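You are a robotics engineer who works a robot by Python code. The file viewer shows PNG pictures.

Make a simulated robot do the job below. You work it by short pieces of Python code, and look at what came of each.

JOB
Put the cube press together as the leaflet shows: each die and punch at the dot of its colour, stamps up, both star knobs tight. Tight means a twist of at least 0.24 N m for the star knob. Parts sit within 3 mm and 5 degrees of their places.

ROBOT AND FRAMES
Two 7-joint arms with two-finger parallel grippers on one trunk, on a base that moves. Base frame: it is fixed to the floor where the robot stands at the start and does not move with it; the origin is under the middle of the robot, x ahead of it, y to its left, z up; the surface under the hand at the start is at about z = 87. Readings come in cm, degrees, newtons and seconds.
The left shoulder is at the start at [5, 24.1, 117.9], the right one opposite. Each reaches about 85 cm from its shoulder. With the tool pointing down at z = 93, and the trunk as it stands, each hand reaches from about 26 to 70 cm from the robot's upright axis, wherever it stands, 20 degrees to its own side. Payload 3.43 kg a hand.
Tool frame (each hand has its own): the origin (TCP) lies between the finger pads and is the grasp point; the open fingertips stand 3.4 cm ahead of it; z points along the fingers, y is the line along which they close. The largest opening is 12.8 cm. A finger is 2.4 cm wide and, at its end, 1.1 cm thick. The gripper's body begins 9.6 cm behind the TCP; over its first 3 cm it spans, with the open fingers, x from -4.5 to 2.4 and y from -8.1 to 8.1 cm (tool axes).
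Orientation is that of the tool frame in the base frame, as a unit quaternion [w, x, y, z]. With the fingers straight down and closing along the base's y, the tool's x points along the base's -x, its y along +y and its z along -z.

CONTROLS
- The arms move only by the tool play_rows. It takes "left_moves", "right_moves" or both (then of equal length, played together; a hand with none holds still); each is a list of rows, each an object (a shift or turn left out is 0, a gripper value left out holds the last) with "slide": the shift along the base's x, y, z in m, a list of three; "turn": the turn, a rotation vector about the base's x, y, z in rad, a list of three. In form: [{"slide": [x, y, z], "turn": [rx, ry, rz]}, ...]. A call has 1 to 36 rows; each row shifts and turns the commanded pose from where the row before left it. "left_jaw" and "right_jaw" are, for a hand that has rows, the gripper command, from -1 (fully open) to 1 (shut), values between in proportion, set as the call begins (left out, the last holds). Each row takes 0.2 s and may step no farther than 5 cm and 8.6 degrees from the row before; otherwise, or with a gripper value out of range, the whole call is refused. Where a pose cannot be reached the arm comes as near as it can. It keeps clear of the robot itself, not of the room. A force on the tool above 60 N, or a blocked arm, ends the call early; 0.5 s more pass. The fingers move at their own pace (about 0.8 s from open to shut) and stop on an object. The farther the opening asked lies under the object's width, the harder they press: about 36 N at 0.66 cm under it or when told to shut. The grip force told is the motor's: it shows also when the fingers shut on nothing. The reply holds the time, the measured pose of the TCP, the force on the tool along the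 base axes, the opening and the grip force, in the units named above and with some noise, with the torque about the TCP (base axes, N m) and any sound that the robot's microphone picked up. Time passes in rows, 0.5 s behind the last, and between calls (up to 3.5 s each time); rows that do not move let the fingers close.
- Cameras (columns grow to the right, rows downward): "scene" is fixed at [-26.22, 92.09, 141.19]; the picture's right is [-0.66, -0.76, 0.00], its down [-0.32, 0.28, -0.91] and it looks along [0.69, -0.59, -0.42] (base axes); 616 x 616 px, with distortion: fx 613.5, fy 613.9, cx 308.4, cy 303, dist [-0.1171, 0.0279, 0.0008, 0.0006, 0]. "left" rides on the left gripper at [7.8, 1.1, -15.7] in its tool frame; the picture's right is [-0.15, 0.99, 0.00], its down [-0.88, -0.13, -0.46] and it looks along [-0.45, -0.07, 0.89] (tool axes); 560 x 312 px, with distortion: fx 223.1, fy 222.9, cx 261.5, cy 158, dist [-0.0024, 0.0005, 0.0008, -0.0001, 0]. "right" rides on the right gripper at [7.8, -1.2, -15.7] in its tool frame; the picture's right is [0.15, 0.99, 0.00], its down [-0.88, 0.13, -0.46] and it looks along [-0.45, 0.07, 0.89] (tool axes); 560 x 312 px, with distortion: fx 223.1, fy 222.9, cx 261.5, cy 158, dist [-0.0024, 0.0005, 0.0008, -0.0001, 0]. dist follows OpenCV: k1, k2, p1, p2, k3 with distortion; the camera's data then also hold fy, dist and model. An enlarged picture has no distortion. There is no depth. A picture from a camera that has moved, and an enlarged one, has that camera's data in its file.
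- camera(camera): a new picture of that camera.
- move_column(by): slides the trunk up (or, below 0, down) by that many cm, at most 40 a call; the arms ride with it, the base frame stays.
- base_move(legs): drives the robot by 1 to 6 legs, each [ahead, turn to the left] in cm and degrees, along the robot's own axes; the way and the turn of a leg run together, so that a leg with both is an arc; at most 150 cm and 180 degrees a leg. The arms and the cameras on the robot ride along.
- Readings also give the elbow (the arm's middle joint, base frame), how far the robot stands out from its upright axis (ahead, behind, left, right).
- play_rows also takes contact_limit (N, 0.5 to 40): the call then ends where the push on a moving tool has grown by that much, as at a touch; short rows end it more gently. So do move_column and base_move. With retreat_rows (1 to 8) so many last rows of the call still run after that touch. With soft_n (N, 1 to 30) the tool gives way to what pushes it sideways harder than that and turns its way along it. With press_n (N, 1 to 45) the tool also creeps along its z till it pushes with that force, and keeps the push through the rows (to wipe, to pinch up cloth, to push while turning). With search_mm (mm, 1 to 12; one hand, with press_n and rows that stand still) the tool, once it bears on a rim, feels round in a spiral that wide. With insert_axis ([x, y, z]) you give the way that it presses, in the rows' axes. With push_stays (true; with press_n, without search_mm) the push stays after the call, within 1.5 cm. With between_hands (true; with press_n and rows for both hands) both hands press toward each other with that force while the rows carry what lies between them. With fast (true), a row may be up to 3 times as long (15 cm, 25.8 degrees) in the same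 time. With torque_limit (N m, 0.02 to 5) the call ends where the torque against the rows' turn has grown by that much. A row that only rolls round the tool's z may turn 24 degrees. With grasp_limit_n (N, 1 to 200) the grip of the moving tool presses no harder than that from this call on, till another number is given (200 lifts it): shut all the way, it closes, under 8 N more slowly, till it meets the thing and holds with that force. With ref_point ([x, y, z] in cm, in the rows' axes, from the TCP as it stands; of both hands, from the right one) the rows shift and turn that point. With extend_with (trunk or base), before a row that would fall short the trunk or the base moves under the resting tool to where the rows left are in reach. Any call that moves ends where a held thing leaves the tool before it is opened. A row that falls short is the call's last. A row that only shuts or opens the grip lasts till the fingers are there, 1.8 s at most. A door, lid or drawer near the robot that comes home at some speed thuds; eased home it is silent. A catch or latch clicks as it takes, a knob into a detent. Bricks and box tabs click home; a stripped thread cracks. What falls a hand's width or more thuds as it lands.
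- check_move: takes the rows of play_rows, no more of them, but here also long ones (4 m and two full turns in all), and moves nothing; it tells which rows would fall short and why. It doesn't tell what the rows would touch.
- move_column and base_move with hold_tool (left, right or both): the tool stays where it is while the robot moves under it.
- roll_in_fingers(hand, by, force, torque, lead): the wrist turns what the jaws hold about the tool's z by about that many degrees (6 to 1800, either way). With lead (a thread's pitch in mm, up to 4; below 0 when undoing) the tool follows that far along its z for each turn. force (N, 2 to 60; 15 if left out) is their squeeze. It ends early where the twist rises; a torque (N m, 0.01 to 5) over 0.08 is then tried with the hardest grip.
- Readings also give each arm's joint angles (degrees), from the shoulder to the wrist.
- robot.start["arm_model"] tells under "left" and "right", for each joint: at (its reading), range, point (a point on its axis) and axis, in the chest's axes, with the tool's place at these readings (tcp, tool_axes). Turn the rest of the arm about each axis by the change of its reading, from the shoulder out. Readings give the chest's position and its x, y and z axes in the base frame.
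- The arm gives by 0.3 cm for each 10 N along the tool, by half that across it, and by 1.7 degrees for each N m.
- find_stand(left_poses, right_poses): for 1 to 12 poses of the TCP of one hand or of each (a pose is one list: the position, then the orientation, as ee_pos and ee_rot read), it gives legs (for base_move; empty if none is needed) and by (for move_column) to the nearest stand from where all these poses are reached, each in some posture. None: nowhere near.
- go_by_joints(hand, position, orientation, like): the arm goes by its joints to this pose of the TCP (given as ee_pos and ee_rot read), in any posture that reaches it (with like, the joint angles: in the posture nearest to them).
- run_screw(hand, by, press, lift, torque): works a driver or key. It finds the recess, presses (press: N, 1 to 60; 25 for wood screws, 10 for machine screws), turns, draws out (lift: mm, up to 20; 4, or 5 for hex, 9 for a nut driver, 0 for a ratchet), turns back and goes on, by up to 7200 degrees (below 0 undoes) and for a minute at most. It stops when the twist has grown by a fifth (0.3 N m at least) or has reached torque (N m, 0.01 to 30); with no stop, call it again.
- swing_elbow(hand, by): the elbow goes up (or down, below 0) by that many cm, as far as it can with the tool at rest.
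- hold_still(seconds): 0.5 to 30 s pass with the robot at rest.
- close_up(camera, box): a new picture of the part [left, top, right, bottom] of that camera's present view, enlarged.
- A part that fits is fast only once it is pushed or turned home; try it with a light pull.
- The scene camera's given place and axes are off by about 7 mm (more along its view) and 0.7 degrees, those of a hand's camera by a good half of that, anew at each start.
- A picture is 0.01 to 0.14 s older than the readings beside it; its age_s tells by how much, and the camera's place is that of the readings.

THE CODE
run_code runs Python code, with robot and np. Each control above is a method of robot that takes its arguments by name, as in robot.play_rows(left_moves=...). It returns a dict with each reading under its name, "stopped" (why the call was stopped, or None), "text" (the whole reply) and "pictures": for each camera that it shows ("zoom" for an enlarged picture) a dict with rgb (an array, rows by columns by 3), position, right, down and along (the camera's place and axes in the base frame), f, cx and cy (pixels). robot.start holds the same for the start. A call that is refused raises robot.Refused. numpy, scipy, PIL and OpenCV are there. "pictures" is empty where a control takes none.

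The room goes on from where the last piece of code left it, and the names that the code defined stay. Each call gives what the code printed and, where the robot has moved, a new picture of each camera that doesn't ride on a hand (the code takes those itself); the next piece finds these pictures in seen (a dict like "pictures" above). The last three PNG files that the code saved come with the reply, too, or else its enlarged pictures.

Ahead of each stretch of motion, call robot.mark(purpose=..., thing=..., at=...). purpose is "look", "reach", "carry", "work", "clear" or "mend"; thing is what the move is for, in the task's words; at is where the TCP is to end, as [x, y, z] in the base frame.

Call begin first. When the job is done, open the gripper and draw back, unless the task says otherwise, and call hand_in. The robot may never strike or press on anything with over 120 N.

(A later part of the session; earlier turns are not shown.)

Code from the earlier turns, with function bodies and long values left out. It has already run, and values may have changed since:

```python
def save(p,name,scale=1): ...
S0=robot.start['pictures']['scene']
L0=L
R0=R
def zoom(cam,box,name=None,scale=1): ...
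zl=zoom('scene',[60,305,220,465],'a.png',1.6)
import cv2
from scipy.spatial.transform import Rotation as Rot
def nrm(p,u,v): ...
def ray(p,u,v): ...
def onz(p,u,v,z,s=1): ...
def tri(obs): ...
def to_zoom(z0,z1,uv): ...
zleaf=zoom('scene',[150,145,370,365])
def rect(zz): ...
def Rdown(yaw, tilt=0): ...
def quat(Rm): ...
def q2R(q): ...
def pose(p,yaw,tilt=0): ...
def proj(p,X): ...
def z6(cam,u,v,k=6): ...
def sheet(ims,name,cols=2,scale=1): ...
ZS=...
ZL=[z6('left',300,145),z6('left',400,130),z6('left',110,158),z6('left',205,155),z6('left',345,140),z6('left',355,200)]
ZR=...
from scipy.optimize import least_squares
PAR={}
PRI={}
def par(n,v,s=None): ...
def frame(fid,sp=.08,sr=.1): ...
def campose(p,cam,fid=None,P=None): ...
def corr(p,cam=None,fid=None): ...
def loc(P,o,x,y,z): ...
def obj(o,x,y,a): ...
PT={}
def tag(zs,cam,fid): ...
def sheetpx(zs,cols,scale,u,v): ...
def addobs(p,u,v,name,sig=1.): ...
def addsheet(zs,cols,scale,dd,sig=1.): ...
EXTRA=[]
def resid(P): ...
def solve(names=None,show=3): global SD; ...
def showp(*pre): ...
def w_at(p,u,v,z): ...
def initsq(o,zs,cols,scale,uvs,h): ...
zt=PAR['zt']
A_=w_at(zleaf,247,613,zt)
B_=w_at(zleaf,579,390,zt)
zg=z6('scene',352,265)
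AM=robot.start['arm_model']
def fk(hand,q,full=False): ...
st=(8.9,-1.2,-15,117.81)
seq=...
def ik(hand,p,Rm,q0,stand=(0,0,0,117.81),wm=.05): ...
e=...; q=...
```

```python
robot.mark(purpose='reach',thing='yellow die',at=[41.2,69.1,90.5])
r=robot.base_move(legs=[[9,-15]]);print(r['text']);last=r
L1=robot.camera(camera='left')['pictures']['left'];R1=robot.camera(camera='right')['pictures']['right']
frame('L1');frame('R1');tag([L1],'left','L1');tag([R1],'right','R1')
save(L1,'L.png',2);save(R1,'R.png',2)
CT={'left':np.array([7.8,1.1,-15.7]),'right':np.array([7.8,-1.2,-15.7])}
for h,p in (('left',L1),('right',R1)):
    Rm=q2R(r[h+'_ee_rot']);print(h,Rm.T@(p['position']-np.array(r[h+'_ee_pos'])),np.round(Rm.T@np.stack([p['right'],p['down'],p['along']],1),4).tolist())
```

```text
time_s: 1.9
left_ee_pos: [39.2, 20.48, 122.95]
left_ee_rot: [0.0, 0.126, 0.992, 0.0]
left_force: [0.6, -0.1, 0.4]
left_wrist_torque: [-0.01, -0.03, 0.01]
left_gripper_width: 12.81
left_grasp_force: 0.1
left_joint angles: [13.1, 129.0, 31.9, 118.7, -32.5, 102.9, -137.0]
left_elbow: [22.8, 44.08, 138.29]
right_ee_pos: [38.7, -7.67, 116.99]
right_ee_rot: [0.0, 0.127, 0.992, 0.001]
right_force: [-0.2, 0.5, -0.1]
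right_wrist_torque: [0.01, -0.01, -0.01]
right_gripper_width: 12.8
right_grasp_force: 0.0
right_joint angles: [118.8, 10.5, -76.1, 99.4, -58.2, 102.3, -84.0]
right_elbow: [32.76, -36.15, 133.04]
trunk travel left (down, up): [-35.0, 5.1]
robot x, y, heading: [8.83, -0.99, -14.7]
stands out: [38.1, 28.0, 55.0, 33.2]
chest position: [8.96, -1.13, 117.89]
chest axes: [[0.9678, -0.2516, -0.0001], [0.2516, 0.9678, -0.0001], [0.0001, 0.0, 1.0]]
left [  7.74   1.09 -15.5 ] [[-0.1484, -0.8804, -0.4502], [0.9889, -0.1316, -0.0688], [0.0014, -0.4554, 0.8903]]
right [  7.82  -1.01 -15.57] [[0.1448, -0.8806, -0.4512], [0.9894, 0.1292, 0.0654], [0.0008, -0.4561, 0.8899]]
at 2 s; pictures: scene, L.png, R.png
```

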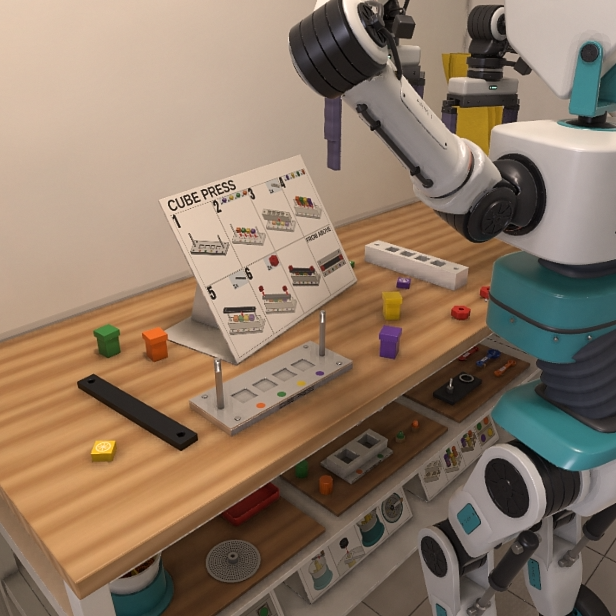

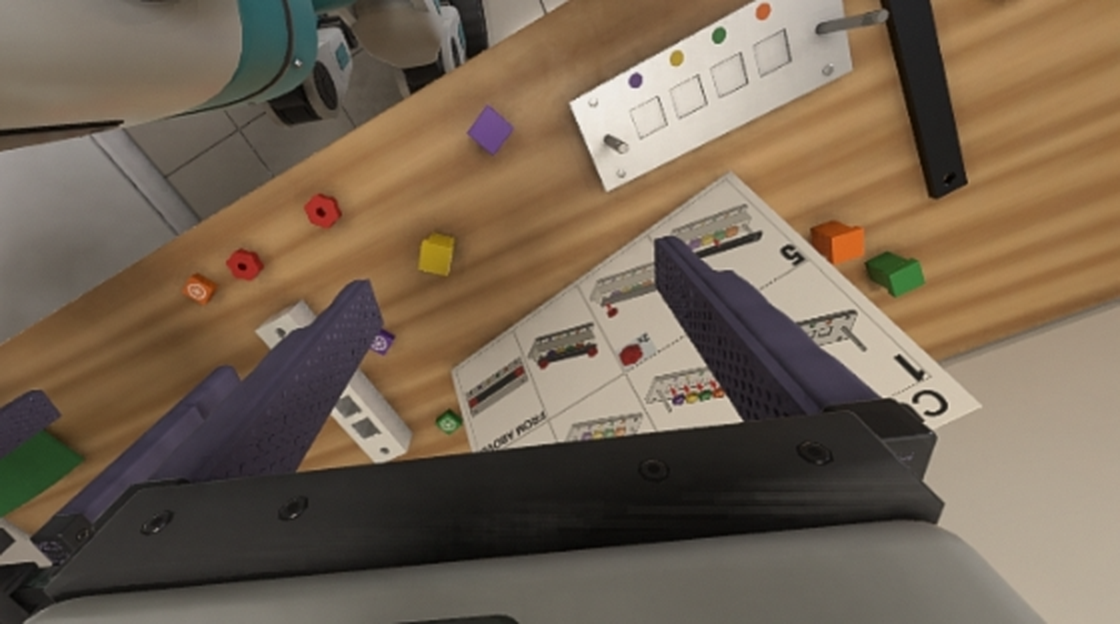

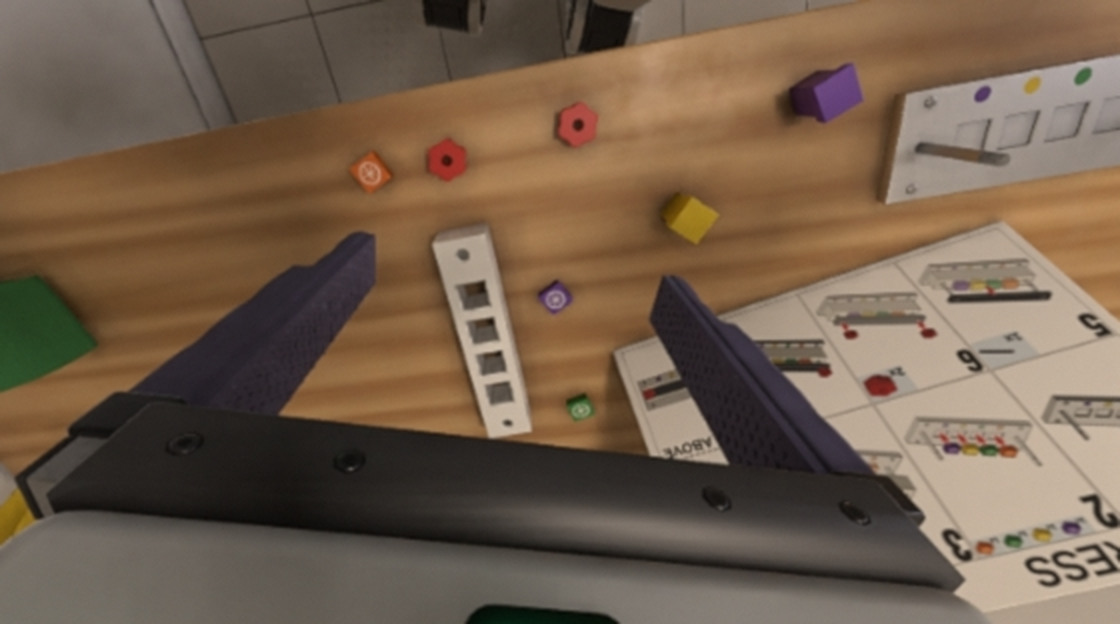

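```python
from scipy import ndimage as ndi
def ortho(p,C,half,res=.01,yaw=0,cor=True):
    pc=corr(p) if cor else p
    n=int(2*half/res)+1;g=(np.arange(n)-(n-1)/2)*res
    a=np.radians(yaw);ex=np.array([np.cos(a),np.sin(a),0]);ey=np.array([-np.sin(a),np.cos(a),0])
    # picture: up = +ex, left = +ey
    W=np.array(C)[None,None]-g[:,None,None]*ex-g[None,:,None]*ey
    uv=proj(pc,W.reshape(-1,3)).reshape(n,n,2).astype(np.float32)
    im=cv2.remap(np.asarray(p['rgb']),uv[...,0],uv[...,1],cv2.INTER_LINEAR,borderValue=(0,0,0))
    back=lambda col,row: np.array(C)-(row-(n-1)/2)*res*ex-(col-(n-1)/2)*res*ey
    return im,back
def cmask(im,c_):
    h=cv2.cvtColor(im,cv2.COLOR_RGB2HSV).astype(float);H,S,V=h[...,0]*2,h[...,1]/255,h[...,2]/255
    lo,hi,sm={'pur':(250,310,.25),'yel':(40,62,.45),'gre':(85,160,.25),'ora':(8,30,.55)}[c_]
    return (H>lo)&(H<hi)&(S>sm)&(V>.1)
def nearest_blob(m,amin):
    lab,n=ndi.label(m);best=None;c0=(np.array(m.shape)-1)/2
    for i in range(1,n+1):
        b_=ndi.binary_fill_holes(lab==i);A=b_.sum()
        if A<amin: continue
        cc=np.array(ndi.center_of_mass(b_));dd=np.linalg.norm(cc-c0)
        if best is None or dd<best[0]: best=(dd,b_,cc,A)
    return best
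def roundness(b_,cc,A):
    yy,xx=np.indices(b_.shape);r_=np.sqrt(A/np.pi);return (b_^(np.hypot(yy-cc[0],xx-cc[1])<r_)).sum()/A,r_
def find_dot(p,c_,add=True,sig=.7):
    C=PT['dot_'+c_](PAR);im,back=ortho(p,C,1.5,.015)
    b_=nearest_blob(cmask(im,c_),2000)
    if b_ is None: return None
    e,r_=roundness(*b_[1:])
    if e>.07 or not .55<r_*.015<.85: return None
    W=back(b_[2][1],b_[2][0]);uv=proj(corr(p),W)[0]
    if add: addobs(p,*uv,'dot_'+c_,sig)
    return W-C,r_*.015
def stamp(p,C,c_,dbg=None):
    im,back=ortho(p,C,2.2,.01)
    ch=im[...,{'pur':1,'yel':2,'gre':0,'ora':2}[c_]].astype(np.float32)
    n=301;g=(np.arange(n)-150)*.01;rr=np.hypot(*np.meshgrid(g,g));best=None
    for r0 in np.arange(.85,1.1,.02):
        T=(np.exp(-((rr-r0)/.06)**2)).astype(np.float32)[20:-20,20:-20];T=np.where(rr[20:-20,20:-20]<1.28,T-T[rr[20:-20,20:-20]<1.28].mean(),0).astype(np.float32)
        M=cv2.matchTemplate(ch,T,cv2.TM_CCORR)/np.linalg.norm(T);i,j=np.unravel_index(M.argmax(),M.shape)
        if best is None or M[i,j]>best[0]: best=(M[i,j],i+130,j+130,r0)
    _,i,j,r0=best
    th=np.radians(np.arange(0,360,1.));pol=np.mean([ndi.map_coordinates(ch,[i-q_*100*np.cos(th),j-q_*100*np.sin(th)],order=1) for q_ in np.arange(.4,.7,.03)],0)
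    ang=np.degrees(np.angle((pol*np.exp(8j*th)).sum())/8)
    if dbg is not None: im=im.copy();cv2.circle(im,(int(j),int(i)),int(r0*100),(0,255,255),1);dbg.append(im)
    return back(j,i),ang,r0
def find_die(p,c_,name=None,add=True,dbg=None,sig=.7):
    name=name or 'd'+c_;C=PT[name](PAR);W,ang,r0=stamp(p,C,c_,dbg)
    if add: addobs(p,*proj(corr(p),W)[0],name,sig)
    return W-C,round(ang,1),round(r0,2)
def snap(cam,fid=None):
    p=robot.camera(camera=cam)['pictures'][cam]
    if fid: frame(fid)
    tag([p],cam,fid);return p
def zat(p,X,k=6):
    u,v=proj(corr(p),X)[0];z=z6(p['cam'],u,v,k);tag([z],p['cam'],p['fid']);return z
dbg=[]
for p in (L1,R1):
    for cs in (('pur','yel'),('gre','ora')):
        z=zat(p,(PT['dot_'+cs[0]](PAR)+PT['dot_'+cs[1]](PAR))/2)
        for c_ in cs: print(p['fid'],c_,find_dot(z,c_))
    for c_ in (('gre','ora') if p is L1 else ('gre','ora','pur')):
        z=zat(p,PT['d'+c_](PAR));print(p['fid'],'die',c_,find_die(z,c_,dbg=dbg))
for z,c_ in ((ZS[5],'yel'),(ZL[1],'yel')): print(find_die(z,c_,add=False,dbg=dbg))
sheet(dbg,'a.png',4)
ZL1=[zat(L1,PT[n](PAR)) for n in ('post-','B++','barh+','pora++','blkh+','kB')]
sheet(ZL1,'b.png',2,1.4)
print('green thing',tri([(corr(R1),97,345,2),(corr(L1),85,460,2)]),tri([(corr(R1),38,277,2),(corr(L1),47,430,2)]))
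```

```text
L1 pur (array([-0.29, -0.17,  0.  ]), np.float64(0.6669021580939003))
L1 yel (array([-0.28, -0.18,  0.  ]), np.float64(0.6835547395265329))
L1 gre (array([-0.28, -0.19,  0.  ]), np.float64(0.6824537110434435))
L1 ora (array([-0.27, -0.2 ,  0.  ]), np.float64(0.6786651954835982))
L1 die gre (array([-0.48,  0.07,  0.  ]), np.float64(19.3), np.float64(0.93))
L1 die ora (array([-0.36,  0.  ,  0.  ]), np.float64(-17.2), np.float64(0.93))
R1 pur (array([-0.07,  0.22,  0.  ]), np.float64(0.6791926418952903))
R1 yel (array([-0.06,  0.23,  0.  ]), np.float64(0.684235440726563))
R1 gre (array([-0.06,  0.24,  0.  ]), np.float64(0.6787179585698184))
R1 ora None
R1 die gre (array([-0.13,  0.26,  0.  ]), np.float64(19.1), np.float64(0.93))
R1 die ora (array([-0.13,  0.18,  0.  ]), np.float64(-17.3), np.float64(0.93))
R1 die pur (array([-0.11,  0.18,  0.  ]), np.float64(-11.6), np.float64(0.93))
(array([0.03, 0.01, 0.  ]), np.float64(7.3), np.float64(0.93))
(array([ 0.01, -0.02,  0.  ]), np.float64(7.2), np.float64(0.93))
green thing (array([ 52.1 , -58.84,  87.53]), array([0.03, 0.03])) (array([ 45.69, -66.74,  82.65]), array([0.97, 0.97]))
at 2 s; pictures: a.png, b.png
```

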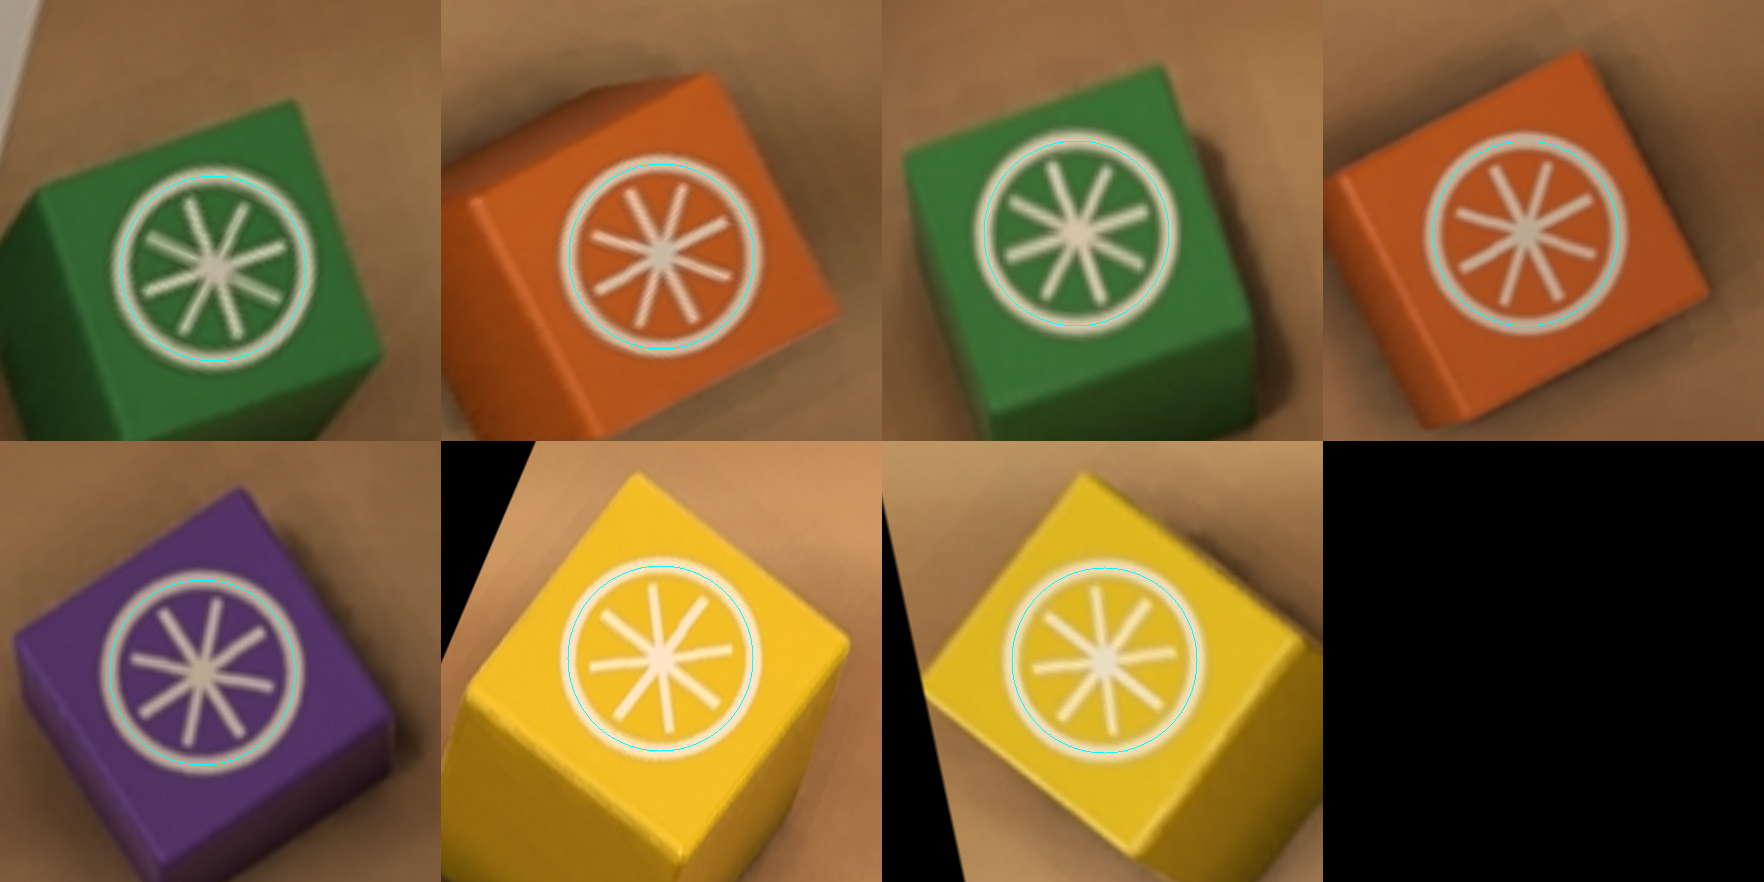

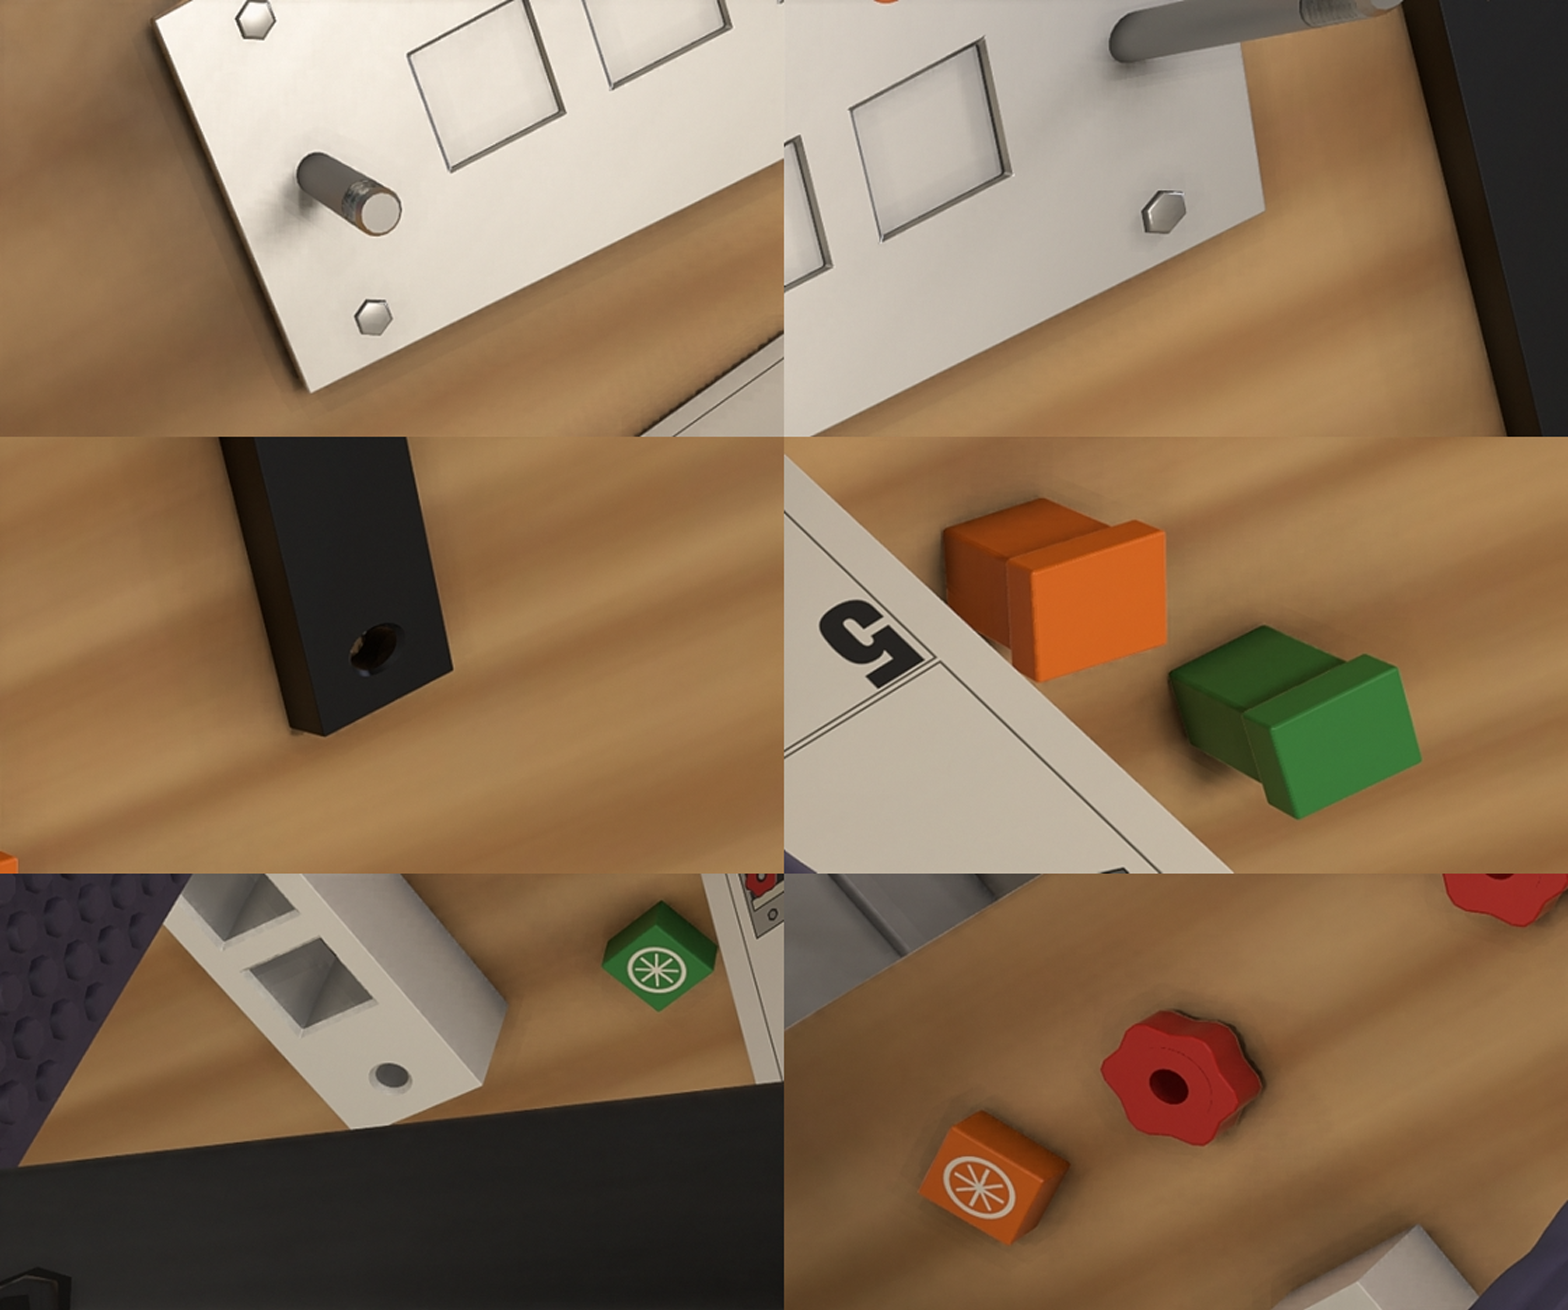

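```python
for n in list(PRI):
    if n[:2] in('L0','L1','R0','R1') and n[3]=='t': PRI[n]=(0,.12)
addsheet(ZL1,2,1.4,[('pl--',(157,21)),('pl+-',(309,392)),('post-',(380,213)),('B+-',(373,317)),('B++',(1165,212)),('pl++',(1265,210)),('barh+',(377,649)),('bar+-',(324,736)),('bar++',(453,669)),('blkh+',(391,1077)),('blk++',(483,1085)),('kB',(1169,1086)),
 ('pk_pur--',(407,54)),('pk_pur+-',(451,172)),('pk_pur++',(566,113)),('pk_ora--',(849,109)),('pk_ora-+',(984,37)),('pk_ora++',(1012,175)),('pk_ora+-',(882,241))])
addsheet(ZL1,2,1.4,[('pora?',uv) for uv in [(1031,571),(1166,531),(1167,644),(1039,683)]]+[('pgre?',uv) for uv in [(1269,730),(1397,669),(1422,761),(1297,820)]],1.5)
PAR['dgre_a']=19.2
solve();showp('scene','left','right','zt','pl','pitch','post','pock','die','L','R')
RC=np.array([[-0.1454,0.9894,0.0],[-0.8802,-0.1297,-0.4565],[-0.4517,-0.0657,0.8897]]).T
U,_,Vt=np.linalg.svd(RC);RC=U@Vt
def toolcam(p,P=None):   # picture p with its camera given in the tool frame
    q=dict(p);q.update(position=CT['left'],right=RC[:,0],down=RC[:,1],along=RC[:,2]);Rc,t=campose(q,'left',None,P);q.update(position=t,right=Rc[:,0],down=Rc[:,1],along=Rc[:,2]);return q
F=[z6('left',180,152),z6('left',335,135),z6('left',140,205),z6('left',375,185)]
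tag(F,'left',None)
sheet(F,'a.png',2,1.6)
for (u,v),y in (((1004,527),-6.4),((1066,711),-6.4),((620,12),6.4),((622,205),6.4)):
    z,u,v=sheetpx(ZL,2,1.4,u,v);o,dd=ray(toolcam(z),u,v);print(o+dd*(y-o[1])/dd[1])
```

```text
rms 0.7523755183994667
   scene None pk_ora++ [-3.08 -3.32]
   scene None pk_ora-+ [-3.29 -0.07]
   scene None dora++ [ 0.44 -2.99]
   scene None pora-- [0.34 3.02]
scene_tx=0.34(0.44), scene_rx=-0.40(0.04), scene_ty=0.23(0.31), scene_ry=0.52(0.20), scene_tz=0.67(0.56), scene_rz=0.18(0.09)
left_tx=0.39(0.27), left_rx=-0.04(0.11), left_ty=-0.19(0.25), left_ry=-0.23(0.13), left_tz=-0.07(0.24), left_rz=0.05(0.20)
right_tx=-0.15(0.25), right_rx=0.05(0.12), right_ty=0.15(0.25), right_ry=0.44(0.13), right_tz=-0.08(0.24), right_rz=0.05(0.20)
zt=87.02(0.36)
pl_x=39.10(0.29), pl_y=40.87(0.32), pl_a=3.91(0.22), pl_h=1.44(0.02), pl_l=12.99(0.08), pl_w=4.97(0.03)
pitch=4.20(0.03)
post_y=10.81(0.07), post_h=9.68(0.07)
pock=1.51(0.01)
die_s=1.37(0.01), die_h=1.37(0.03)
L0_tx=-0.05(0.10), L0_rx=-0.06(0.08), L0_ty=-0.02(0.10), L0_ry=0.06(0.09), L0_tz=-0.09(0.09), L0_rz=-0.04(0.07), L1_tx=0.04(0.10), L1_rx=0.03(0.08), L1_ty=0.06(0.10), L1_ry=-0.07(0.09), L1_tz=0.08(0.09), L1_rz=0.03(0.07)
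R0_tx=-0.00(0.10), R0_rx=0.05(0.08), R0_ty=0.04(0.10), R0_ry=0.04(0.09), R0_tz=0.01(0.09), R0_rz=-0.02(0.07), R1_tx=0.00(0.10), R1_rx=-0.03(0.08), R1_ty=-0.06(0.10), R1_ry=-0.02(0.09), R1_tz=0.00(0.09), R1_rz=0.03(0.07)
[ 1.48 -6.4   2.6 ]
[-0.77 -6.4   2.62]
[1.02 6.4  3.7 ]
[-1.29  6.4   3.74]
at 2 s; pictures: a.png
```

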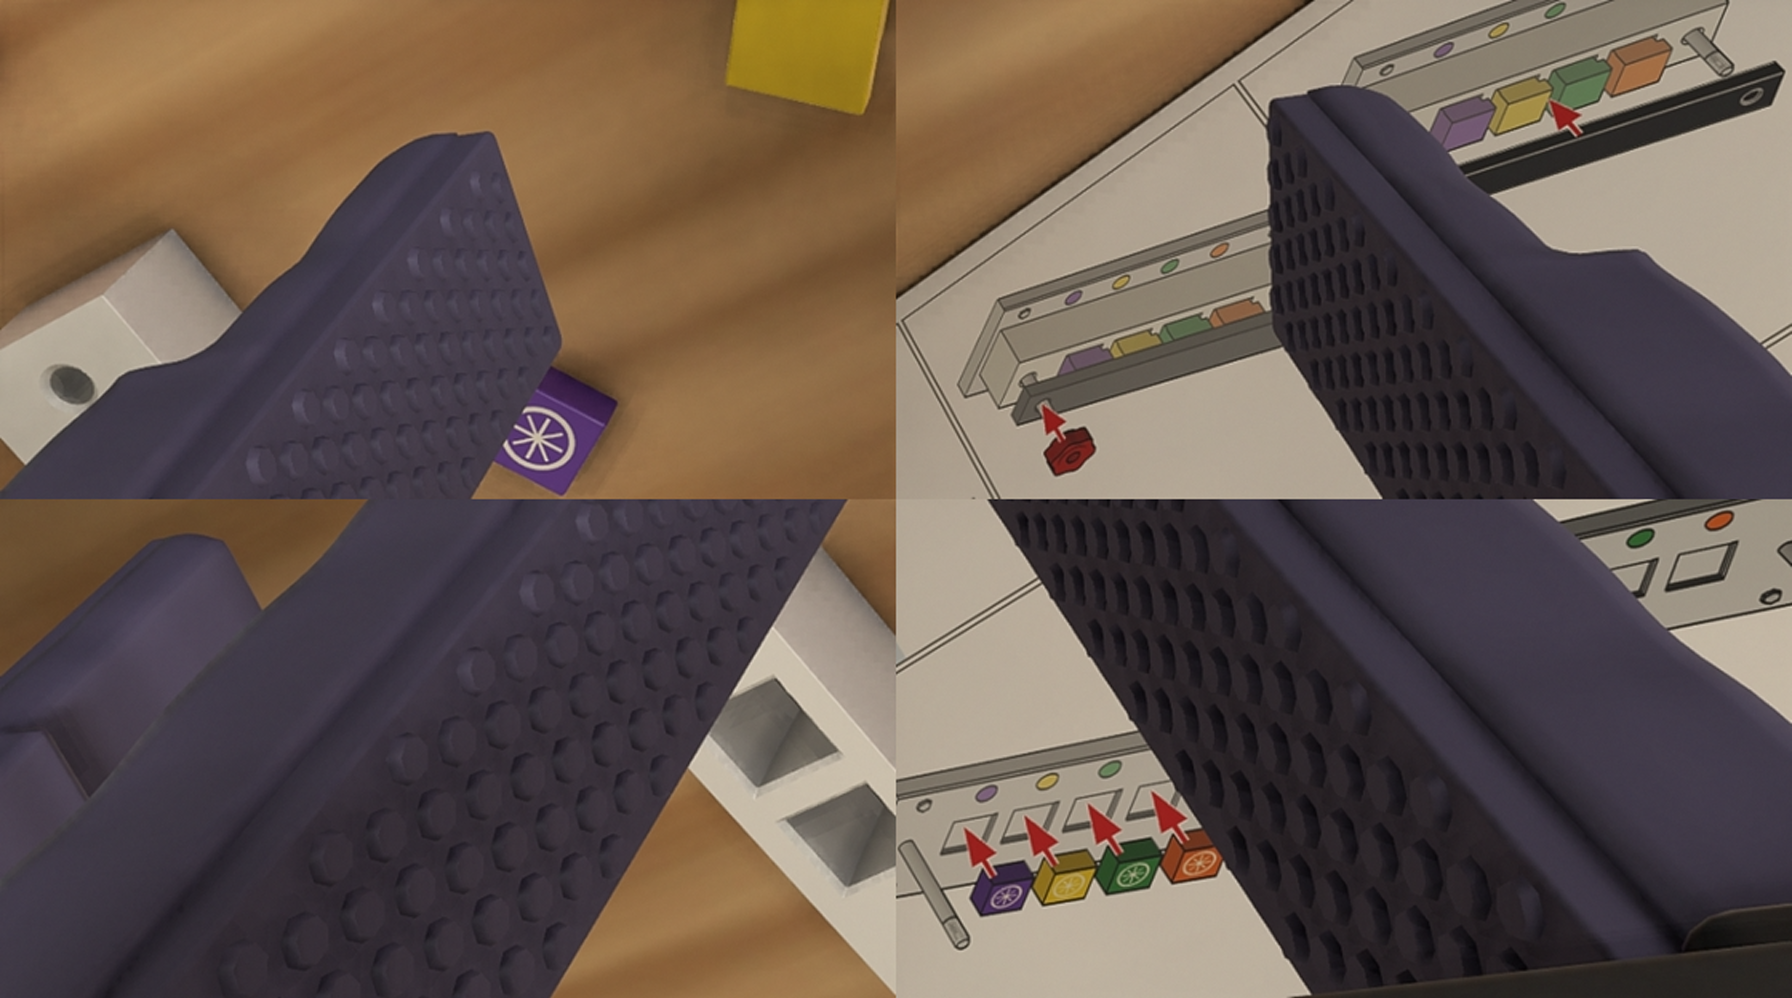

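```python
par('fing_x',1.17,.04);par('fing_dy',.05,.05);par('fing_z',3.4,.07)
def add_tip(z,u,v,sx,sy,w,sig=1.5):
    n_=nrm(z,u,v);f_=z['f']
    def g(P):
        q=toolcam({},P);X=np.array([sx*P['fing_x'],sy*(w/2+P['fing_dy']),P['fing_z']])-q['position']
        return (np.array([X@q['right'],X@q['down']])/(X@q['along'])-n_)*f_/sig
    EXTRA.append(g)
def add_edge(z,u,v,sx,sy,w):
    n_=nrm(z,u,v)
    def g(P):
        q=toolcam({},P);dd=n_[0]*q['right']+n_[1]*q['down']+q['along'];dd=dd[:2]/np.linalg.norm(dd[:2])
        X=np.array([sx*P['fing_x'],sy*(w/2+P['fing_dy'])])-q['position'][:2]
        return (X[0]*dd[1]-X[1]*dd[0])/.04
    EXTRA.append(g)
for uv,sx,sy in (((493,131),1,-1),((562,343),-1,-1),((1270,101),1,1),((1275,339),-1,1)): add_tip(*sheetpx(F,2,1.6,*uv),sx,sy,12.8)
for uv,sx,sy in (((846,502),-1,-1),((554,995),-1,-1),((990,502),-1,1),((1312,995),-1,1)): add_edge(*sheetpx(F,2,1.6,*uv),sx,sy,12.8)
solve();showp('left','zt','pl','pitch','post','fing','dy','dpu','dor','dgr')
print([np.round(f(PAR),1) for f in EXTRA]); print(toolcam({})['position'])
def camtool(p):  # tool pose that goes with a left picture (as given)
    Rc=np.stack([p['right'],p['down'],p['along']],1);U,_,Vt=np.linalg.svd(Rc);Rt=U@Vt@RC.T
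    return np.array(p['position'])-Rt@CT['left'],Rt
def yawof(Rm): return (np.degrees(np.arctan2(-Rm[0,1],Rm[1,1])))
print(camtool(L1)[0],last['left_ee_pos'],yawof(camtool(L1)[1]),yawof(q2R(last['left_ee_rot'])))
```

```text
rms 0.7525748756745927
   scene None pk_ora++ [-3.1  -3.31]
   scene None pk_ora-+ [-3.31 -0.06]
   scene None dora++ [ 0.45 -2.99]
   scene None pora-- [0.34 3.02]
left_tx=0.57(0.04), left_rx=-0.02(0.11), left_ty=-0.21(0.05), left_ry=-0.19(0.10), left_tz=0.09(0.14), left_rz=-0.03(0.09)
zt=86.81(0.31)
pl_x=39.18(0.14), pl_y=41.06(0.13), pl_a=3.99(0.12), pl_h=1.44(0.02), pl_l=13.01(0.07), pl_w=4.98(0.03)
pitch=4.21(0.02)
post_y=10.83(0.06), post_h=9.70(0.06)
fing_x=1.18(0.01), fing_dy=0.07(0.04), fing_z=3.39(0.07)
dyel_x=41.23(0.17), dyel_y=69.23(0.26), dyel_a=-37.32(0.64)
dpur_x=52.08(0.19), dpur_y=-5.09(0.20), dpur_a=33.63(1.07)
dora_x=36.82(0.15), dora_y=-21.84(0.27), dora_a=26.82(1.17)
dgre_x=67.80(0.27), dgre_y=-3.04(0.20), dgre_a=19.20(1000.00)
[array([-0.3, -0.4]), array([0.4, 0.6]), array([0.5, 0.6]), array([-0.2, -1.3]), np.float64(0.1), np.float64(0.1), np.float64(-0.5), np.float64(-0.4)]
[  7.86   1.69 -15.52]
[ 39.22  20.41 122.74] [39.2, 20.48, 122.95] -14.653719278743052 -14.477453007560484
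at 2 s; pictures: none, as the robot has not moved
```

```python
def spath(pts,blend=4.,vs=4.4,vr=7.8,ramp=3,nmin=2):
    # pts: states (x,y,z,yaw,tilt); corners rounded; eased start and end
    pts=[np.array(list(p)+[0]*(5-len(p)),float) for p in pts];dense=[pts[0]]
    def line(a,b):
        for t in np.linspace(0,1,40)[1:]: dense.append(a+(b-a)*t)
    for i in range(1,len(pts)-1):
        a,b,c_=pts[i-1],pts[i],pts[i+1];bl=blend[i-1] if hasattr(blend,'__len__') else blend
        la=max(np.linalg.norm((b-a)[:3]),1e-6);lc=max(np.linalg.norm((c_-b)[:3]),1e-6)
        p0=b+(a-b)*min(.5 if i>1 else .9,bl/la);p2=b+(c_-b)*min(.5 if i<len(pts)-2 else .9,bl/lc);line(dense[-1],p0)
        for t in np.linspace(0,1,30)[1:]: dense.append((1-t)**2*p0+2*t*(1-t)*b+t*t*p2)
    line(dense[-1],pts[-1]);D=np.array(dense);dd=np.diff(D,axis=0)
    cost=np.maximum(np.linalg.norm(dd[:,:3],axis=1)/vs,np.hypot(dd[:,3],dd[:,4])/vr)+1e-9;S=np.r_[0,np.cumsum(cost)]
    n=nmin
    while True:
        v=np.minimum(1,np.minimum(np.arange(1,n+1),np.arange(n,0,-1))/ramp)
        if v.sum()>=S[-1]: break
        n+=1
    s_=np.r_[0,np.cumsum(v)]/v.sum()*S[-1]
    return np.stack([np.interp(s_,S,D[:,k]) for k in range(5)],1)
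def rows_of(St):
    return [dict(slide=((b[:3]-a[:3])/100).tolist(),turn=Rot.from_matrix(Rdown(b[3],b[4])@Rdown(a[3],a[4]).T).as_rotvec().tolist()) for a,b in zip(St[:-1],St[1:])]
ZERO=dict(slide=[0,0,0],turn=[0,0,0])
def jaw(w): return float(np.clip(1-w/6.4,-1,1))
CMD=np.array([39.21,20.45,122.8,-14.6,0])
def state(r,ref=None):
    Rm=q2R(r['left_ee_rot']);y=yawof(Rm);ref=CMD[3] if ref is None else ref;y+=360*round((ref-y)/360)
    Rl=Rdown(y).T@Rm;t=np.degrees(np.arctan2(-Rl[0,2],Rl[2,2]))
    return np.r_[r['left_ee_pos'],y,t,np.degrees(np.arcsin(Rm[2,1]))]
LOG=[]
def brief(r):
    global last
    last=r;LOG.append((CMD.copy(),r))
    print('t',r['time_s'],'stopped',r['stopped'],'| meas',state(r),'cmd',CMD,'| F',r['left_force'],'T',r['left_wrist_torque'],'w',r['left_gripper_width'],'gf',r['left_grasp_force'],'q',r['left_joint angles'],'elbow',r['left_elbow'])
    known=('time_s','left_','right_','trunk','robot x','stands','chest')
    ex=[l for l in r['text'].split('\n') if not l.startswith(known)]
    if ex: print('   >>',' | '.join(ex))
def plan(*wps,**k):
    St=spath([CMD]+list(wps),**k);return St,rows_of(St)
def check(*wps,**k):
    St,rw=plan(*wps,**k);print(len(rw),'rows:',robot.check_move(left_moves=rw)['text'])
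def go(*wps,w=None,pk={},right=None,**k):
    global CMD
    St,rw=plan(*wps,**pk);assert len(rw)<=36,len(rw)
    if w is not None: k['left_jaw']=jaw(w)
    if right is not None: k['right_moves']=right+[ZERO]*(len(rw)-len(right))
    r=robot.play_rows(left_moves=rw,**k);CMD=St[-1].copy();brief(r);return r
print(state(last))
wp=[(41,60,107,45),(41.23,69.23,97,52.7)]
check(*wp,blend=8)
RS=spath([(38.7,-7.67,117,-14.6),(26,-46,117,-14.6)],vs=3.2);RR=rows_of(RS);print(len(RR),robot.check_move(right_moves=RR)['text'])
```

```text
[ 39.2   20.48 122.95 -14.48  -0.     0.  ]
15 rows: every row is in reach
15 right hand would fall short: row 14, 15 (row 14: joint 1, 6 at its end (1 is at the shoulder); short by 1.8 cm and 0.0 degrees; another posture of the arm reaches the last pose; with extend_with the robot looks for a place from which the rows are in reach)
at 2 s; pictures: scene
```

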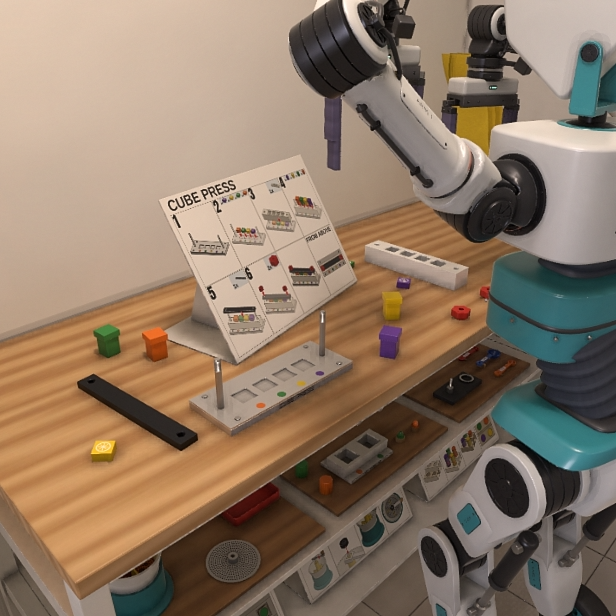

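```python
RS=spath([(38.7,-7.67,117,-14.6),(29,-52,110,-14.6)],vs=3.6);RR=rows_of(RS);t_=robot.check_move(right_moves=RR)['text'];print(len(RR),t_)
assert 'every row' in t_ and len(RR)<=15
robot.mark(purpose='reach',thing='yellow die',at=[41.2,69.2,90.7])
r=go(*wp,w=5.5,pk=dict(blend=8),right=RR)
print(r['right_ee_pos'],r['right_elbow'],r['chest position'])
L2=snap('left','L2');save(L2,'L.png',2);print(camtool(L2)[0],yawof(camtool(L2)[1]))
dbg=[];z=zat(L2,PT['dyel'](PAR),4);print(find_die(z,'yel',dbg=dbg));save(z,'a.png',2)
```

```text
15 every row is in reach
t 5.5 stopped None | meas [41.37 69.13 96.91 52.82  0.05  0.1 ] cmd [41.23 69.23 97.   52.7   0.  ] | F [-0.2, -0.1, 0.4] T [0.04, -0.01, 0.0] w 5.55 gf 0.1 q [61.0, 115.5, -77.2, 67.7, -73.6, 82.2, -160.1] elbow [17.58, 51.23, 124.15]
   >> left joints allow a turn about the tool's z of: [10.0, -360.0] | right joints allow a turn about the tool's z of: [320.0, -20.0]
[29.02, -51.95, 110.16] [2.39, -56.29, 120.39] [8.83, -1.24, 117.94]
[41.34 69.14 96.88] 52.68034962262108
(array([ 0.  , -0.11,  0.  ]), np.float64(7.2), np.float64(0.93))
at 5 s; pictures: scene, L.png, a.png
```

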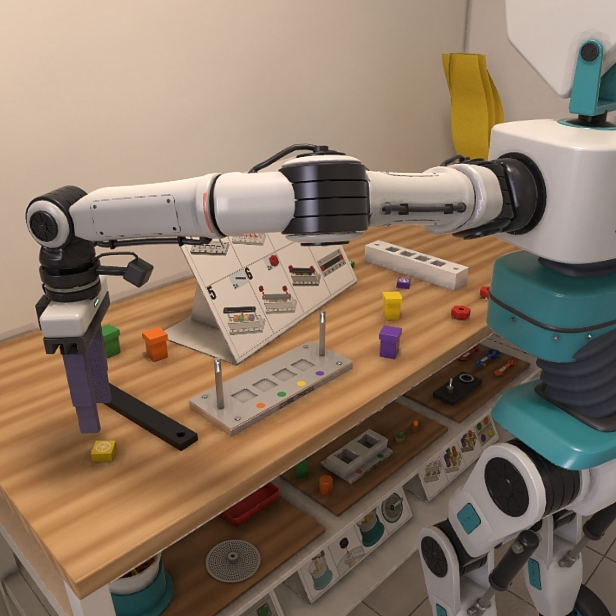

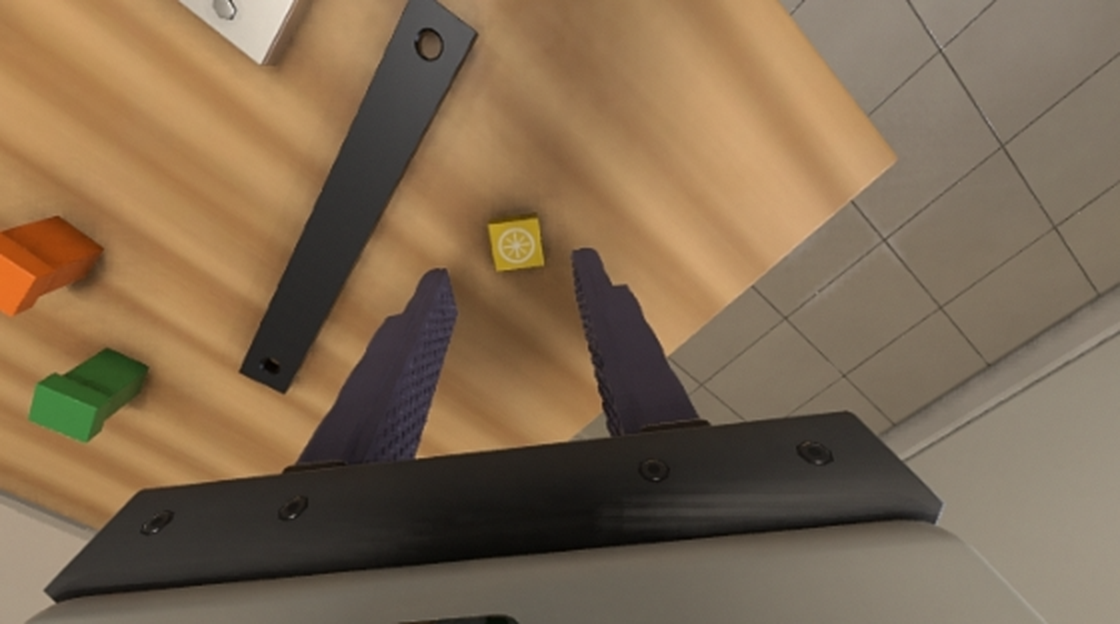

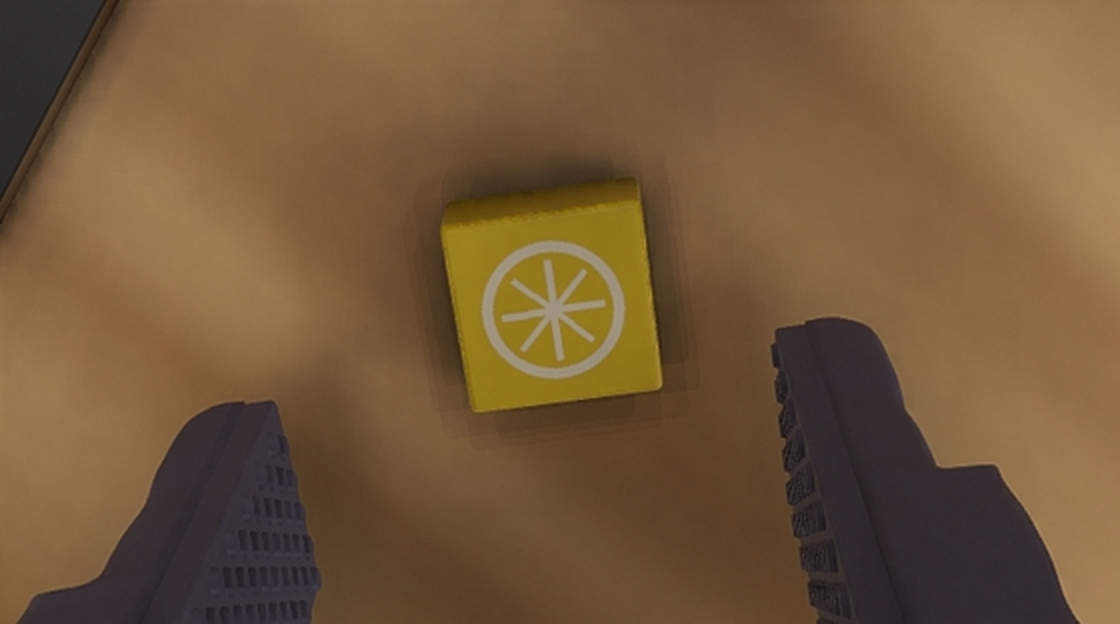

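```python
ZL2=[zat(L2,PT[n](PAR),k) for n,k in (('barh-',5),('barh+',5),('B-+',5),('pgre++',4))]
def overlay(p,names=(),polys=(),scale=1,cor=True,col=(0,255,255)):
    im=np.ascontiguousarray(np.asarray(p['rgb']).copy())
    if scale!=1: im=cv2.resize(im,None,fx=scale,fy=scale,interpolation=cv2.INTER_CUBIC)
    pc=corr(p) if cor else p
    f=lambda X:((proj(pc,X)+.5)*scale-.5)
    for n in names:
        X=PT[n](PAR) if isinstance(n,str) else n
        u,v=f(X)[0]
        if 0<=u<im.shape[1] and 0<=v<im.shape[0]: cv2.drawMarker(im,(int(round(u)),int(round(v))),col,cv2.MARKER_CROSS,7,1)
    for pl in polys:
        X=np.array([PT[n](PAR) if isinstance(n,str) else n for n in pl]);cv2.polylines(im,[np.round(f(X)*16).astype(np.int32)],True,col,1,cv2.LINE_AA,4)
    return im
sheet([overlay(z,[n for n in PT if n[:3] in('bar','pgr','por','pl-','B-+')],scale=1.6) for z in ZL2],'a.png',2)
```

```text
at 5 s; pictures: a.png
```

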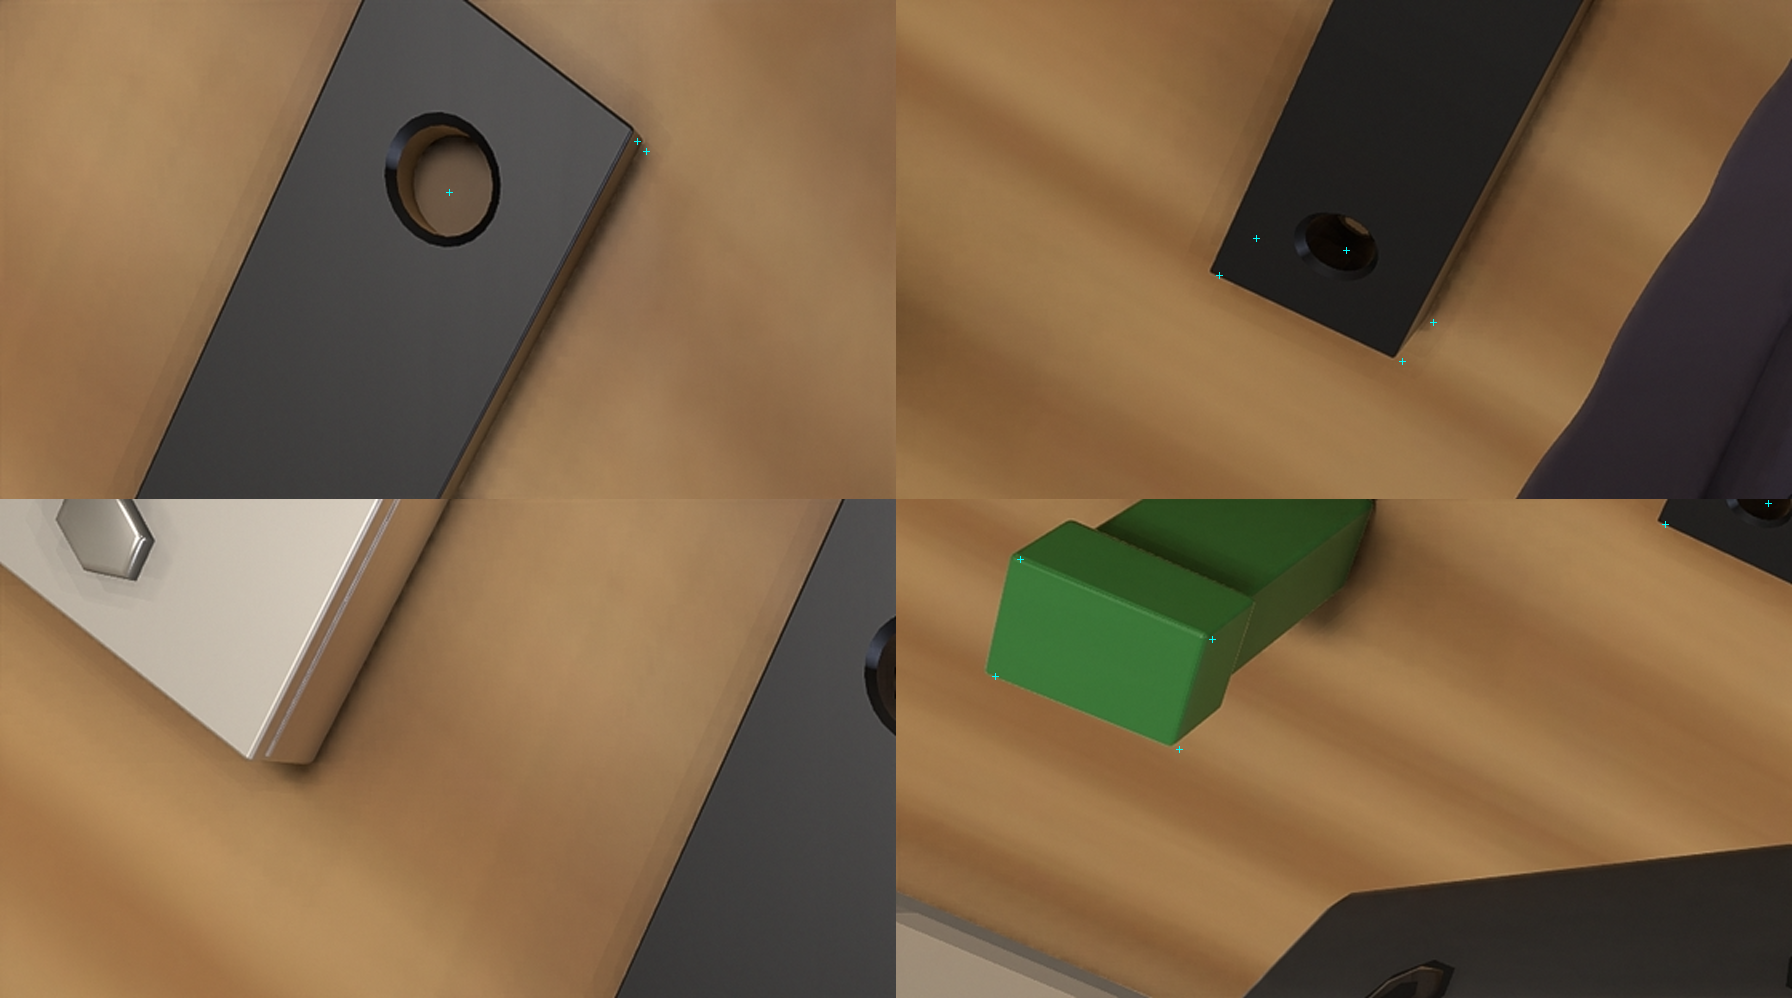

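```python
addsheet(ZL2,2,1.6,[('barh-',(442,179)),('bar-+',(633,129)),('barh+',(1336,245)),('bar+-',(1210,271)),('bar++',(1395,358)),('pl++',(250,760))])
addsheet(ZL2,2,1.6,[('pgre?',uv) for uv in [(1012,555),(1205,635),(1171,747),(986,672)]],1.5)
for n in list(PRI):
    if n[:2]=='L2' and n[3]=='t': PRI[n]=(0,.12)
solve(show=3.5);showp('left','zt','pl','pitch','post','fing','dy','L2')
def toolof(p):  # best estimate of the tool pose at picture p
    Rc,t=campose(p,'left',p['fid']);q=toolcam({});Rct=np.stack([q['right'],q['down'],q['along']],1);Rt=Rc@Rct.T
    return t-Rt@q['position'],Rt
tp,Rt=toolof(L2);print(tp,yawof(Rt),'die-tool',PT['dyel'](PAR)-tp)
```

```text
rms 0.7396314213643013
   scene None pk_ora++ [-3.22 -3.26]
left_tx=0.58(0.03), left_rx=-0.02(0.09), left_ty=-0.21(0.05), left_ry=-0.21(0.09), left_tz=0.10(0.14), left_rz=-0.03(0.08)
zt=86.91(0.20)
pl_x=39.15(0.10), pl_y=41.01(0.08), pl_a=3.98(0.10), pl_h=1.43(0.02), pl_l=12.98(0.04), pl_w=4.97(0.02)
pitch=4.20(0.01)
post_y=10.81(0.03), post_h=9.67(0.04)
fing_x=1.18(0.01), fing_dy=0.07(0.04), fing_z=3.39(0.07)
dyel_x=41.21(0.11), dyel_y=69.12(0.12), dyel_a=-37.35(0.64)
L2_tx=-0.00(0.09), L2_rx=-0.01(0.09), L2_ty=0.02(0.10), L2_ry=-0.02(0.08), L2_tz=-0.01(0.09), L2_rz=0.01(0.07)
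[41.35 69.16 96.87] 52.691597624109214 die-tool [-0.14 -0.04 -8.6 ]
at 5 s; pictures: none, as the robot has not moved
```

```python
robot.mark(purpose='reach',thing='yellow die',at=[41.2,69.1,90.9])
dl=PT['dyel'](PAR)-tp
GZ=3.39+0.62-1.37   # TCP above die top
r=go((CMD[0]+dl[0],CMD[1]+dl[1],CMD[2]+dl[2]+GZ,52.4),pk=dict(vs=2.5,ramp=2))
def grip(w=0,**k):
    r=robot.play_rows(left_moves=[ZERO],left_jaw=jaw(w),**k);brief(r);return r
L3=snap('left','L3');z=zat(L3,PT['dyel'](PAR),4);print(find_die(z,'yel'),camtool(L3)[0])
r=grip()
L4=snap('left','L4');z4=zat(L4,PT['dyel'](PAR),4);print(find_die(z4,'yel',add=False),camtool(L4)[0])
zs=zoom('scene',[55,380,158,483]);sheet([z,z4],'a.png',1,2);save(zs,'b.png',1.5)
```

```text
t 6.7 stopped None | meas [41.2  69.33 91.14 52.31 -0.    0.  ] cmd [41.09 69.19 91.04 52.4   0.  ] | F [0.4, 0.1, 0.2] T [0.03, -0.01, -0.01] w 5.55 gf 0.1 q [62.5, 113.1, -88.1, 67.2, -70.5, 73.0, -161.8] elbow [18.22, 51.75, 123.24]
   >> left joints allow a turn about the tool's z of: [10.0, -360.0]
(array([0.9 , 0.72, 0.  ]), np.float64(3.0), np.float64(1.09)) [41.22 69.2  90.97]
t 7.8 stopped None | meas [40.91 69.28 90.99 52.31  0.15  0.05] cmd [41.09 69.19 91.04 52.4   0.  ] | F [0.6, -0.2, 0.1] T [0.0, 0.0, 0.04] w 0.0 gf 27.7 q [62.5, 113.3, -88.2, 67.5, -70.5, 72.9, -161.7] elbow [18.29, 51.49, 122.92]
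   >> left joints allow a turn about the tool's z of: [10.0, -360.0]
(array([-0.54, -0.17,  0.  ]), np.float64(18.1), np.float64(0.91)) [41.08 69.21 90.89]
at 8 s; pictures: scene, a.png, b.png
```

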